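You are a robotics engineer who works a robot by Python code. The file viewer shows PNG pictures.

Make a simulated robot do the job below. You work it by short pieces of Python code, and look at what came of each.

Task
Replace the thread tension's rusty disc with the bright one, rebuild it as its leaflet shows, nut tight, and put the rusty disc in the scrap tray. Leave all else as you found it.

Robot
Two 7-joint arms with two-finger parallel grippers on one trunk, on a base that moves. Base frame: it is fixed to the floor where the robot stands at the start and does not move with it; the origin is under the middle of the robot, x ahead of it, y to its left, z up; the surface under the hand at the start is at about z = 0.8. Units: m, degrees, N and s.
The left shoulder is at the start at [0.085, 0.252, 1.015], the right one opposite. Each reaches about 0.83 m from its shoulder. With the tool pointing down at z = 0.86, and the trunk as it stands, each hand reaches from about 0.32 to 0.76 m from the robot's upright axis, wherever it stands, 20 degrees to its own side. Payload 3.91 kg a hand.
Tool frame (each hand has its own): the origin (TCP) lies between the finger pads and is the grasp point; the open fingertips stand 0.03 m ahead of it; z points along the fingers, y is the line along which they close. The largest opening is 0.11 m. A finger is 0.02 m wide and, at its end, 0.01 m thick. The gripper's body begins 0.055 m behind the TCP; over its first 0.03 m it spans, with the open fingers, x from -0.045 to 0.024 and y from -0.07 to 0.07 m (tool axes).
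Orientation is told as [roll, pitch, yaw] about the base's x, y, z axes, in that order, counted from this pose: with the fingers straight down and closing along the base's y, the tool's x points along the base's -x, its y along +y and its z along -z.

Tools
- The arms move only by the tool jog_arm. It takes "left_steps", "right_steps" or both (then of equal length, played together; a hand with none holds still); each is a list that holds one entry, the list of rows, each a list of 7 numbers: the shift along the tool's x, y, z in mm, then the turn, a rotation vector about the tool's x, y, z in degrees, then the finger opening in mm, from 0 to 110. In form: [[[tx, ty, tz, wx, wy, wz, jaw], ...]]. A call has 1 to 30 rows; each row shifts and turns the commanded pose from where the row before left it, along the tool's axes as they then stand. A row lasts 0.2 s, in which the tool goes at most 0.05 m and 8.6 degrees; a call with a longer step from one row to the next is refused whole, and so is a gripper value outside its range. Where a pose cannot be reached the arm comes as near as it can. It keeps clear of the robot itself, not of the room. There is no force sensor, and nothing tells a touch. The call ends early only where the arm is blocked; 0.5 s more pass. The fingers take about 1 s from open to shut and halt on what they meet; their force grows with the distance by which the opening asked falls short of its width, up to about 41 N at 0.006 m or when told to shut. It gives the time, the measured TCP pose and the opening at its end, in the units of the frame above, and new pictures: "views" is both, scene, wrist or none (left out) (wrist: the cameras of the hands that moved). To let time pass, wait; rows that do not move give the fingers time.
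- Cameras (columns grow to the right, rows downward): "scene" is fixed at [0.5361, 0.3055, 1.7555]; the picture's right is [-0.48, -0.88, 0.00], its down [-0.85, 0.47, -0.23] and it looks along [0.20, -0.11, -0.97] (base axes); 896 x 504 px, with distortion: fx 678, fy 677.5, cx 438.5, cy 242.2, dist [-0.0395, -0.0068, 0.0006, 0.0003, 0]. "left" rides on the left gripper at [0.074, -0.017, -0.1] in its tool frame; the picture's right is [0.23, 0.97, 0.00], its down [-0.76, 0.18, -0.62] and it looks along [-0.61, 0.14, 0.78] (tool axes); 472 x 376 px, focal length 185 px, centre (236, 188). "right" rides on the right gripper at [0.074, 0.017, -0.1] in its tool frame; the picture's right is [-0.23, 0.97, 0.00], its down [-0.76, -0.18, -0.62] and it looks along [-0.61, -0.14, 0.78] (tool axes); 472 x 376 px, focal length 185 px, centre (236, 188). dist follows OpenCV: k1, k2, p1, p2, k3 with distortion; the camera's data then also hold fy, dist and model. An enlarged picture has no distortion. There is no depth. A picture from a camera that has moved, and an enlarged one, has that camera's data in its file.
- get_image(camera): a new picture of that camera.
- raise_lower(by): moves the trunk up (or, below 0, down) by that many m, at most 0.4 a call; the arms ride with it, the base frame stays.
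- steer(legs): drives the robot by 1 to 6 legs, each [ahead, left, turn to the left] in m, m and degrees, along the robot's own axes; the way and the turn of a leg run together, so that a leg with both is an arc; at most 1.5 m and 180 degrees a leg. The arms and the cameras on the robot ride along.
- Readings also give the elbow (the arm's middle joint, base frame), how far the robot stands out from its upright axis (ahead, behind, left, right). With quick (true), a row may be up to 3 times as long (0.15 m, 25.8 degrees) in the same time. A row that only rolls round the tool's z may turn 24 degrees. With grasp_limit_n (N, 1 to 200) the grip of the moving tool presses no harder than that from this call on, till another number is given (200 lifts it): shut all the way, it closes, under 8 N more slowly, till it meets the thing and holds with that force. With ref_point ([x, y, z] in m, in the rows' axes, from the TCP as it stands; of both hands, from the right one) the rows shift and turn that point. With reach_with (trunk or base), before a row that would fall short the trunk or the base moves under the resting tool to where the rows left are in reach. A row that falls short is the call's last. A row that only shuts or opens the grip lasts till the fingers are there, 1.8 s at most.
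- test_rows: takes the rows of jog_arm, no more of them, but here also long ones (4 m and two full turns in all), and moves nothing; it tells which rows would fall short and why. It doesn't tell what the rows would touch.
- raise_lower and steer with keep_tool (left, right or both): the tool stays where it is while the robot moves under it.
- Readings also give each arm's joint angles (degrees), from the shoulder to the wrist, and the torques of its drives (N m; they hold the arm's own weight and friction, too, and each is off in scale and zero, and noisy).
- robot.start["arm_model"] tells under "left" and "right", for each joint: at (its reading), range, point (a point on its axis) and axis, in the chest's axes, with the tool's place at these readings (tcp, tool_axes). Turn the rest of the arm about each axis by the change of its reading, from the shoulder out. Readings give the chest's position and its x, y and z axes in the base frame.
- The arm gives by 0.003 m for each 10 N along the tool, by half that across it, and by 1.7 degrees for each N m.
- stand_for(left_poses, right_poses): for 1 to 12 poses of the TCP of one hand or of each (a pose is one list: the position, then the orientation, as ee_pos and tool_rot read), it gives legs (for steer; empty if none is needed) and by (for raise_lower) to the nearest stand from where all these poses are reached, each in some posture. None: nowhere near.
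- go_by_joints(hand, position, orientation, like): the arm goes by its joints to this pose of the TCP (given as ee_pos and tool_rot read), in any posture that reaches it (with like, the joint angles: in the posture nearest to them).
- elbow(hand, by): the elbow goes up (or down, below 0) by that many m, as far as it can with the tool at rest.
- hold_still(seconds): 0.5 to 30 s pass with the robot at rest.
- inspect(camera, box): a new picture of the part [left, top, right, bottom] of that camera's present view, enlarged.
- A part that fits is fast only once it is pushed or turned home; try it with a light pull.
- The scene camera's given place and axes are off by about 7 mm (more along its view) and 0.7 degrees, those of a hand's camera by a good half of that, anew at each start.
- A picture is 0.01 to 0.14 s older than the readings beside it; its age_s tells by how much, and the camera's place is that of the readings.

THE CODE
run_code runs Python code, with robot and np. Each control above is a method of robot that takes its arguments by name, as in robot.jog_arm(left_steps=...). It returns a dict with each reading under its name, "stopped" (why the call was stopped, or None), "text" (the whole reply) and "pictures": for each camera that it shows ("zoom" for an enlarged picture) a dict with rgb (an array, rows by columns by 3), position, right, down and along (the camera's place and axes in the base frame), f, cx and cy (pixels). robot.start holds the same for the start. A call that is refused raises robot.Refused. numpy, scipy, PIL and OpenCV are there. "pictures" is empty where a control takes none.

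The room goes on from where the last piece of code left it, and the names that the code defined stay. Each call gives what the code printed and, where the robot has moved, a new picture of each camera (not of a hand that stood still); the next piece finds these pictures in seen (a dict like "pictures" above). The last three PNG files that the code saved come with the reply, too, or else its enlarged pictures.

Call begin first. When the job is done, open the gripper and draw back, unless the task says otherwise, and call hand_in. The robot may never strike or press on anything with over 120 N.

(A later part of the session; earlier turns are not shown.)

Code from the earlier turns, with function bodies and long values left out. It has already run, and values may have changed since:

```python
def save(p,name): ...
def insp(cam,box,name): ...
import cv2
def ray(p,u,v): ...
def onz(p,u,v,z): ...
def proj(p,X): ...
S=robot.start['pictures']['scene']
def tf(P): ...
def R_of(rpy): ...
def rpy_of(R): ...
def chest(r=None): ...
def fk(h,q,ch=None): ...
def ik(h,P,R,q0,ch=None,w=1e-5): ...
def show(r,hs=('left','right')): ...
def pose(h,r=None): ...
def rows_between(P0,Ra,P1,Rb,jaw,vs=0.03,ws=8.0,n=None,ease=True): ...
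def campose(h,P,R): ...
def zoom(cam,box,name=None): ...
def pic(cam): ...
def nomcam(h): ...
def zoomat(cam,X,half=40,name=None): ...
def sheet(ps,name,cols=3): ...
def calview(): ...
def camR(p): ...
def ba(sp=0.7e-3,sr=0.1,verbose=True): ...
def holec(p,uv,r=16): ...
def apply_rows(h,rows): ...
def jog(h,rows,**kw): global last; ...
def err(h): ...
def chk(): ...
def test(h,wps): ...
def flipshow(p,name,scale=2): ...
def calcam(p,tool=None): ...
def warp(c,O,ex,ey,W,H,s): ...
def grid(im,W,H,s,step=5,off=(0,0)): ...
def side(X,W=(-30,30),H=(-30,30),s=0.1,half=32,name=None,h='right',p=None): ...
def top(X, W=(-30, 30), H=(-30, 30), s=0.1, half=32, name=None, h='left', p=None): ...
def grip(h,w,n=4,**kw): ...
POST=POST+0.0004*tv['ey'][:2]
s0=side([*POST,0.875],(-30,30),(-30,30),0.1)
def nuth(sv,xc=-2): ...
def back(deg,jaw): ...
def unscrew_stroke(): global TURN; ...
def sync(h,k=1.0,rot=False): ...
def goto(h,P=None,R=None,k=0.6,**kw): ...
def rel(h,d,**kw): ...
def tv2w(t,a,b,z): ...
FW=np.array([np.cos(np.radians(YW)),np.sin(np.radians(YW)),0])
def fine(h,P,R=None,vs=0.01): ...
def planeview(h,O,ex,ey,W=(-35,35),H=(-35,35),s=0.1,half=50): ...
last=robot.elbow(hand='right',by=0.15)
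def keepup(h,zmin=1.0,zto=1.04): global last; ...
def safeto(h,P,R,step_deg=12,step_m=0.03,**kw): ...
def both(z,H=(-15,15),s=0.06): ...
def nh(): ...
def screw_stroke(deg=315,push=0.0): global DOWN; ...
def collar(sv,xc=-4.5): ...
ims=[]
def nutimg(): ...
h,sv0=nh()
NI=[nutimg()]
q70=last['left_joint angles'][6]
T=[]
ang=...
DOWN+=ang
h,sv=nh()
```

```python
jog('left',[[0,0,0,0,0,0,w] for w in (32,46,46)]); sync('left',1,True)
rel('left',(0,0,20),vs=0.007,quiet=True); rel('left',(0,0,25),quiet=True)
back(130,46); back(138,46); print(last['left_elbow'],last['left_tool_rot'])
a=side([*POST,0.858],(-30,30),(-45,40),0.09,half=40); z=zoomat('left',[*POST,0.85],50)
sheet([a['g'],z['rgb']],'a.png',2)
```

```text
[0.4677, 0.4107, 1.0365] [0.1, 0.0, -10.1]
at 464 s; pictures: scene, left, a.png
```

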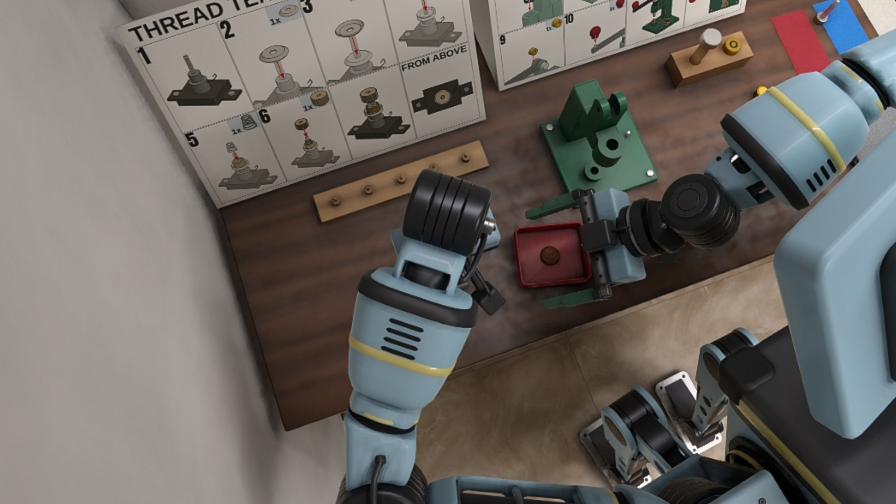

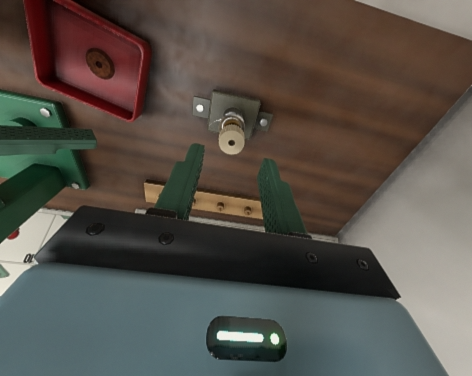

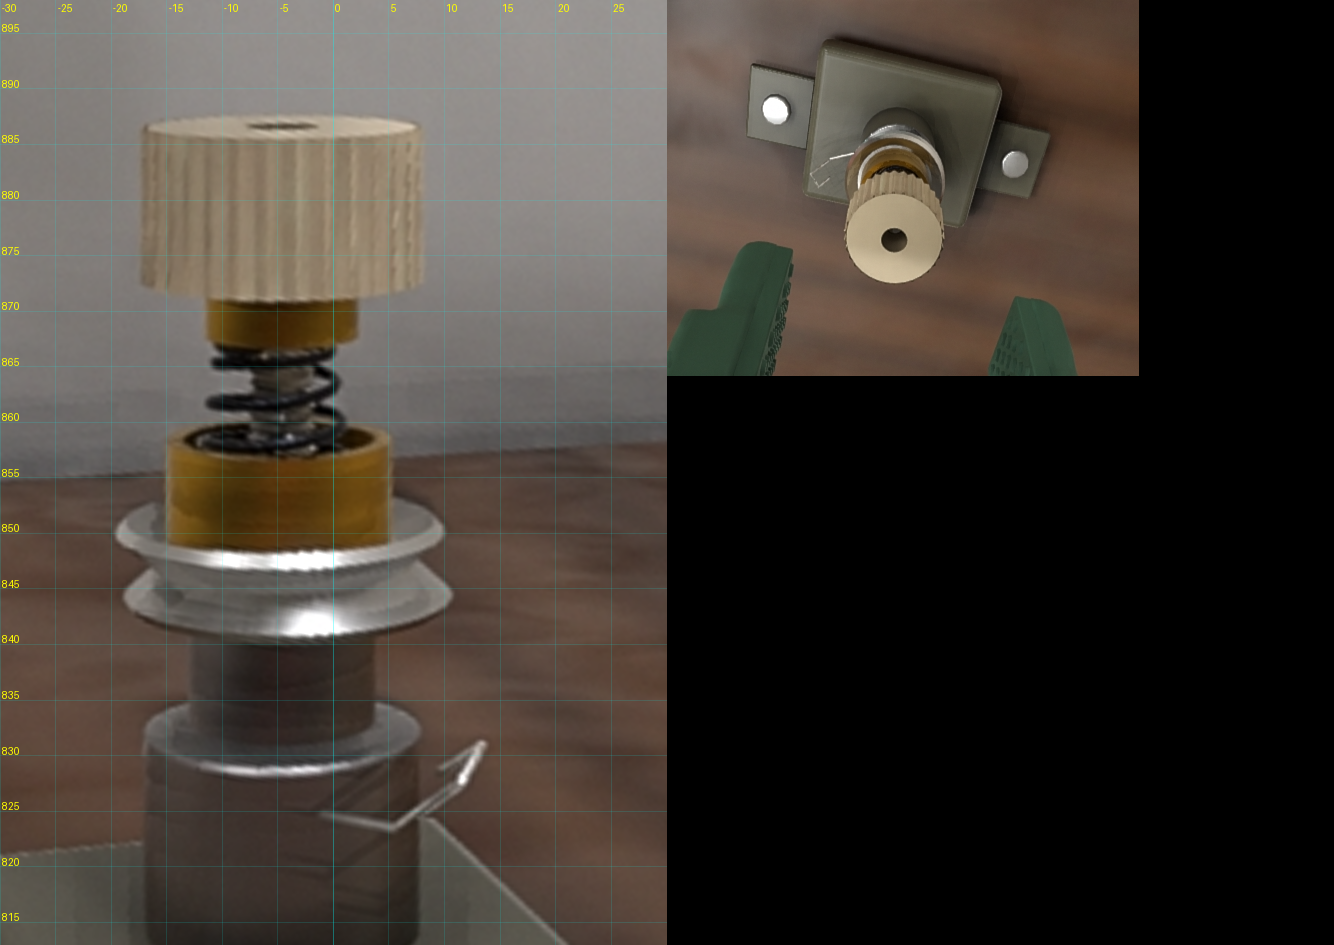

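```python
import io,contextlib
def qsafe(*a,**k):
    with contextlib.redirect_stdout(io.StringIO()) as f: safeto(*a,**k)
    print(f.getvalue().strip().split('\n')[-1])
qsafe('right',[0.61,0.0,0.97],R_of([0,-50,65]),step_m=0.04)
qsafe('right',[0.62,-0.15,1.03],R_of([0,-20,35]),step_m=0.04)
qsafe('right',[0.66,-0.28,1.02],R_of([0,0,0]),step_m=0.04)
show(last)
p=pic('right'); save(p,'b.png')
z=zoom('right',[90,30,390,240],'a.png')
```

```text
3 3 [0.5801, -0.4282, 1.1623] [152.4, 15.1, -100.4, 122.2, -113.7, 39.8, -116.7] 0.1101
5 5 [0.5635, -0.4918, 1.1665] [152.7, 26.3, -82.9, 117.4, -76.1, 84.9, -121.0] 0.1101
4 4 [0.5362, -0.556, 1.1434] [152.2, 38.5, -89.5, 107.4, -64.3, 99.9, -108.6] 0.1101
left [0.6846 0.2194 0.9494] [0.1, -0.1, -10.0] open 0.0457 q [126.9, 61.7, -70.4, 108.0, -82.2, 110.0, -142.2] elbowT [0.3885 0.4862 1.0329]
right [ 0.6582 -0.281   1.0204] [0.0, -0.2, -0.2] open 0.1101 q [152.2, 38.5, -89.5, 107.4, -64.3, 99.9, -108.6] elbowT [ 0.6254 -0.4534  1.1434]
t 473.4 stopped None base [0.1995, -0.1197, 0.2] chest [0.271, -0.1187, 1.0263]
at 473 s; pictures: scene, right, b.png, a.png
```

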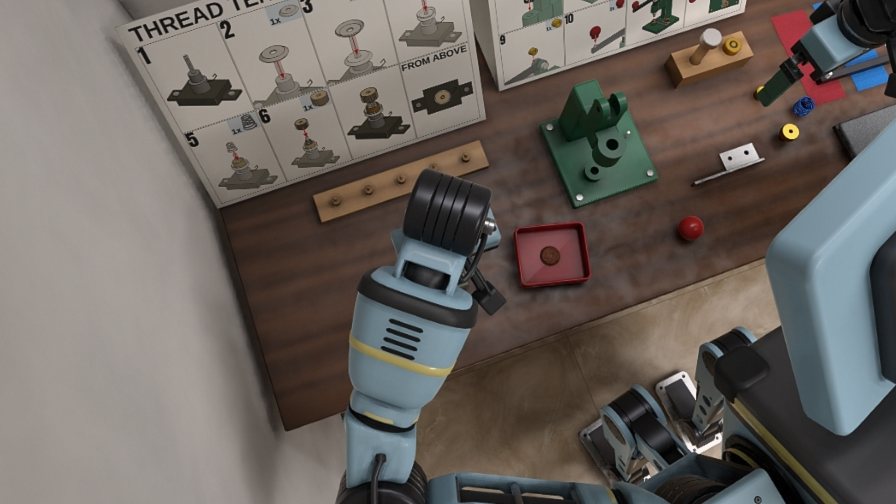

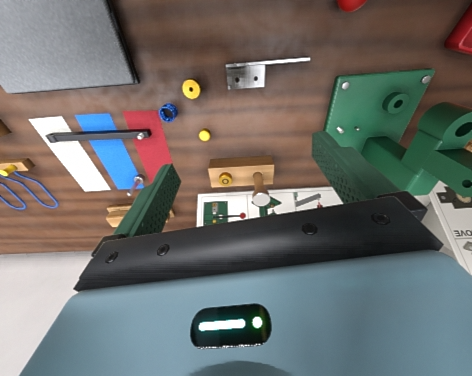

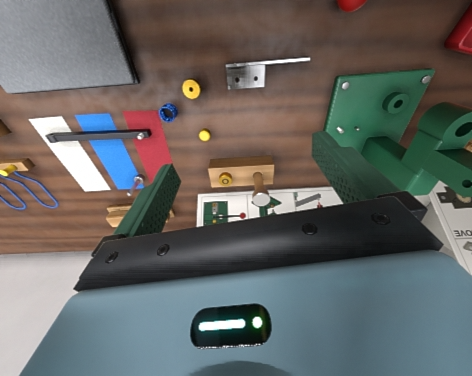

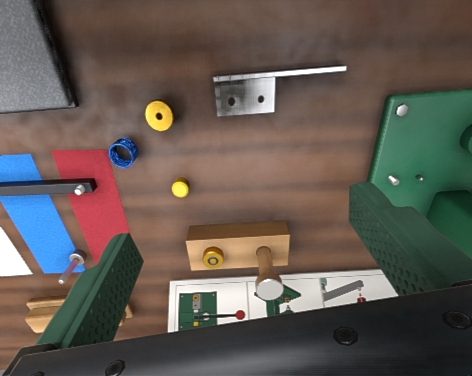

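```python
goto('left',[0.6846,0.22,0.975],R_of([0,0,0]),jaw=110,quiet=True)
goto('left',[0.79,0.30,0.98],R_of([0,0,5]))
last=robot.hold_still(seconds=2)
N=robot.get_image(camera='scene')['pictures']['scene']
def crop(p,b,k=3): return cv2.resize(p['rgb'][b[1]:b[3],b[0]:b[2]],None,fx=k,fy=k,interpolation=cv2.INTER_CUBIC)
sheet([crop(S,[640,20,880,250]),crop(N,[640,20,880,250])],'a.png',2)
sheet([crop(S,[300,120,620,320],2),crop(N,[300,120,620,320],2)],'b.png',2)
insp('scene',[395,215,605,315],'c.png')
print((onz(S,693,183,.82)-onz(S,697,180,.82))*1000)
```

```text
left cmd [0.79 0.3  0.98] err [-0.3 -1.1  0.2] [-0.1079  0.0914 -0.4999] open 0.1099 q [133.8, 52.1, -78.8, 72.7, -89.7, 109.5, -154.1] elbT [0.4352 0.4594 1.068 ] chest z 1.0354
[-0.993   7.7403  0.    ]
at 478 s; pictures: scene, left, a.png, b.png, c.png
```

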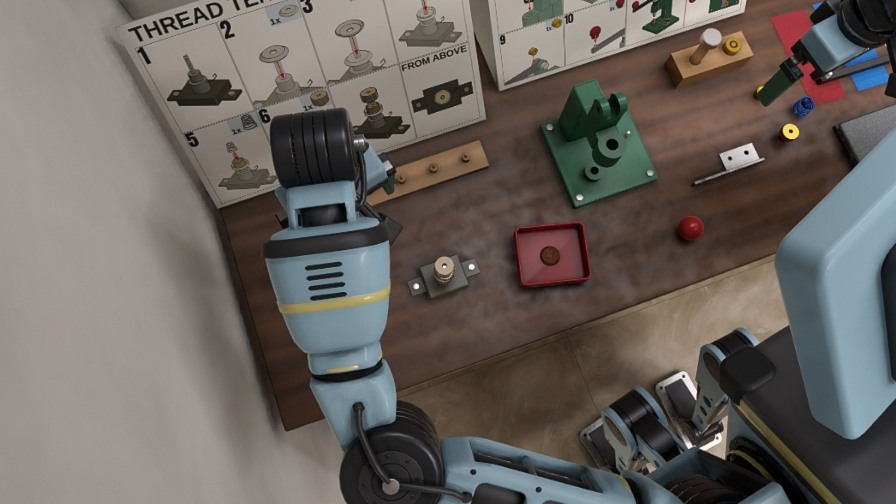

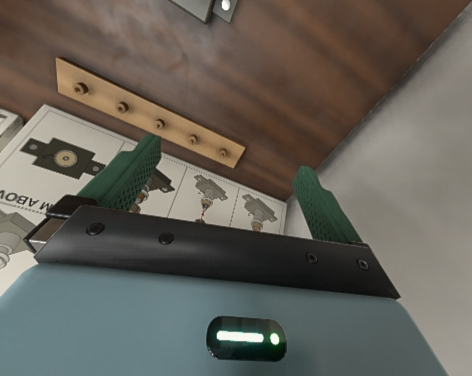

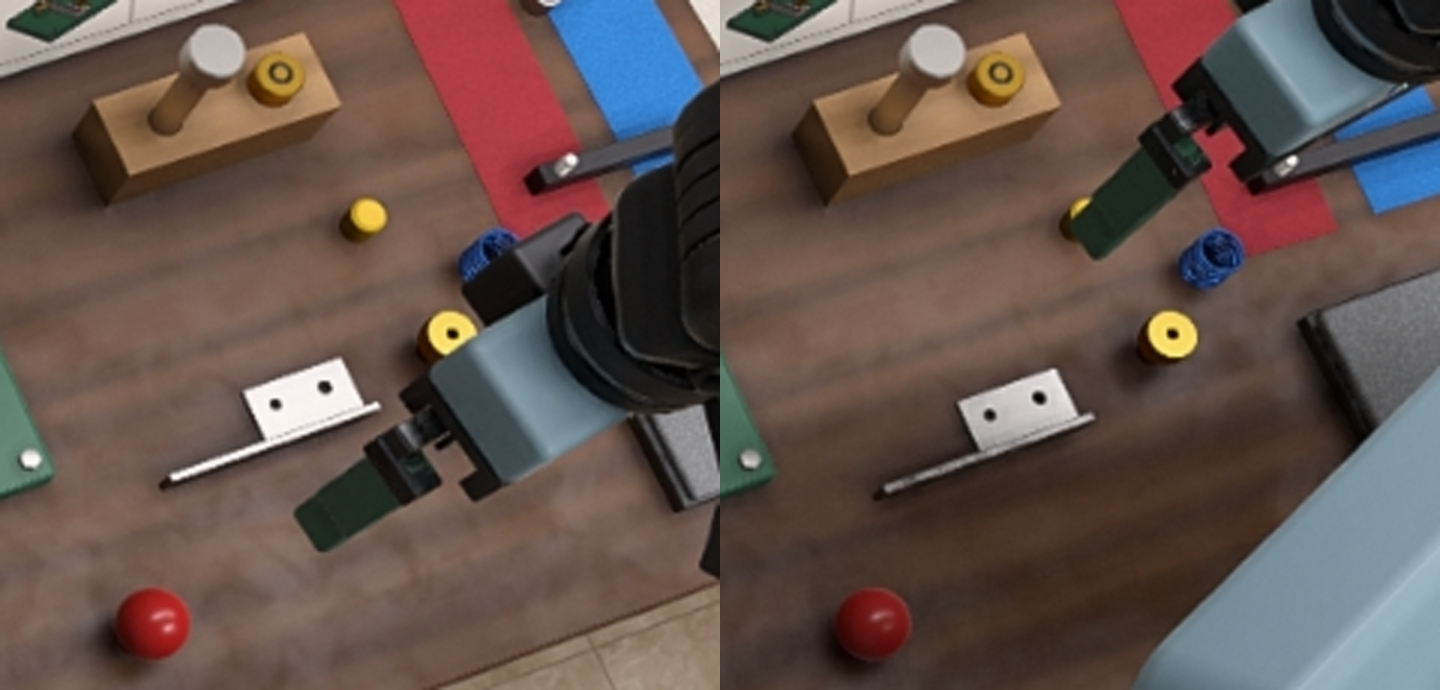

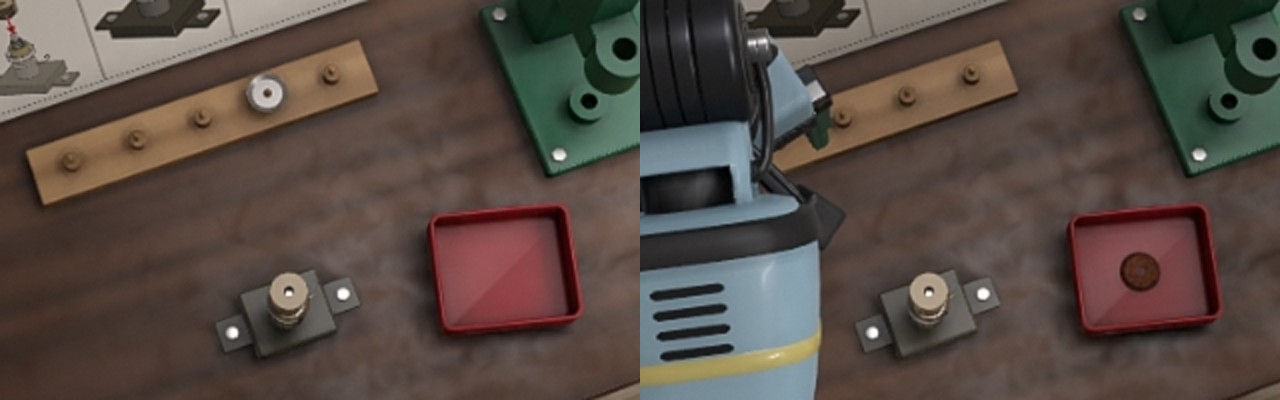

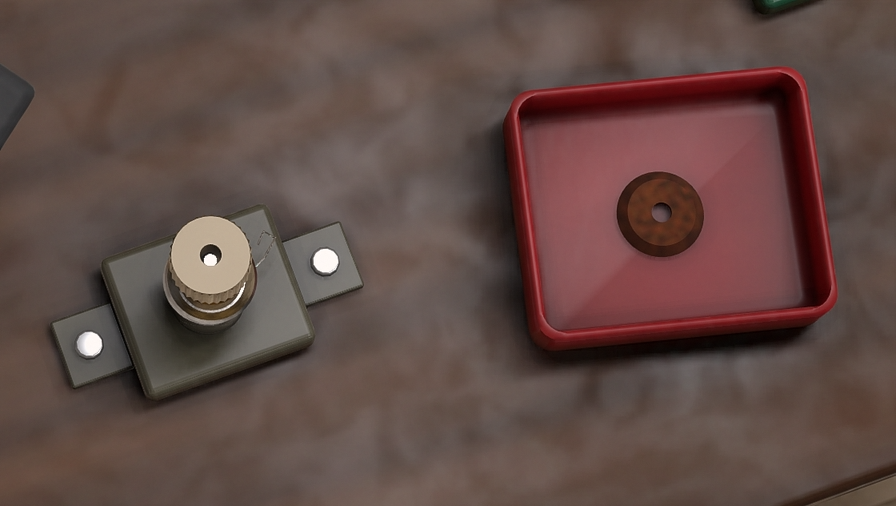

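Request:
hand_in()

```text
Handed in.
```

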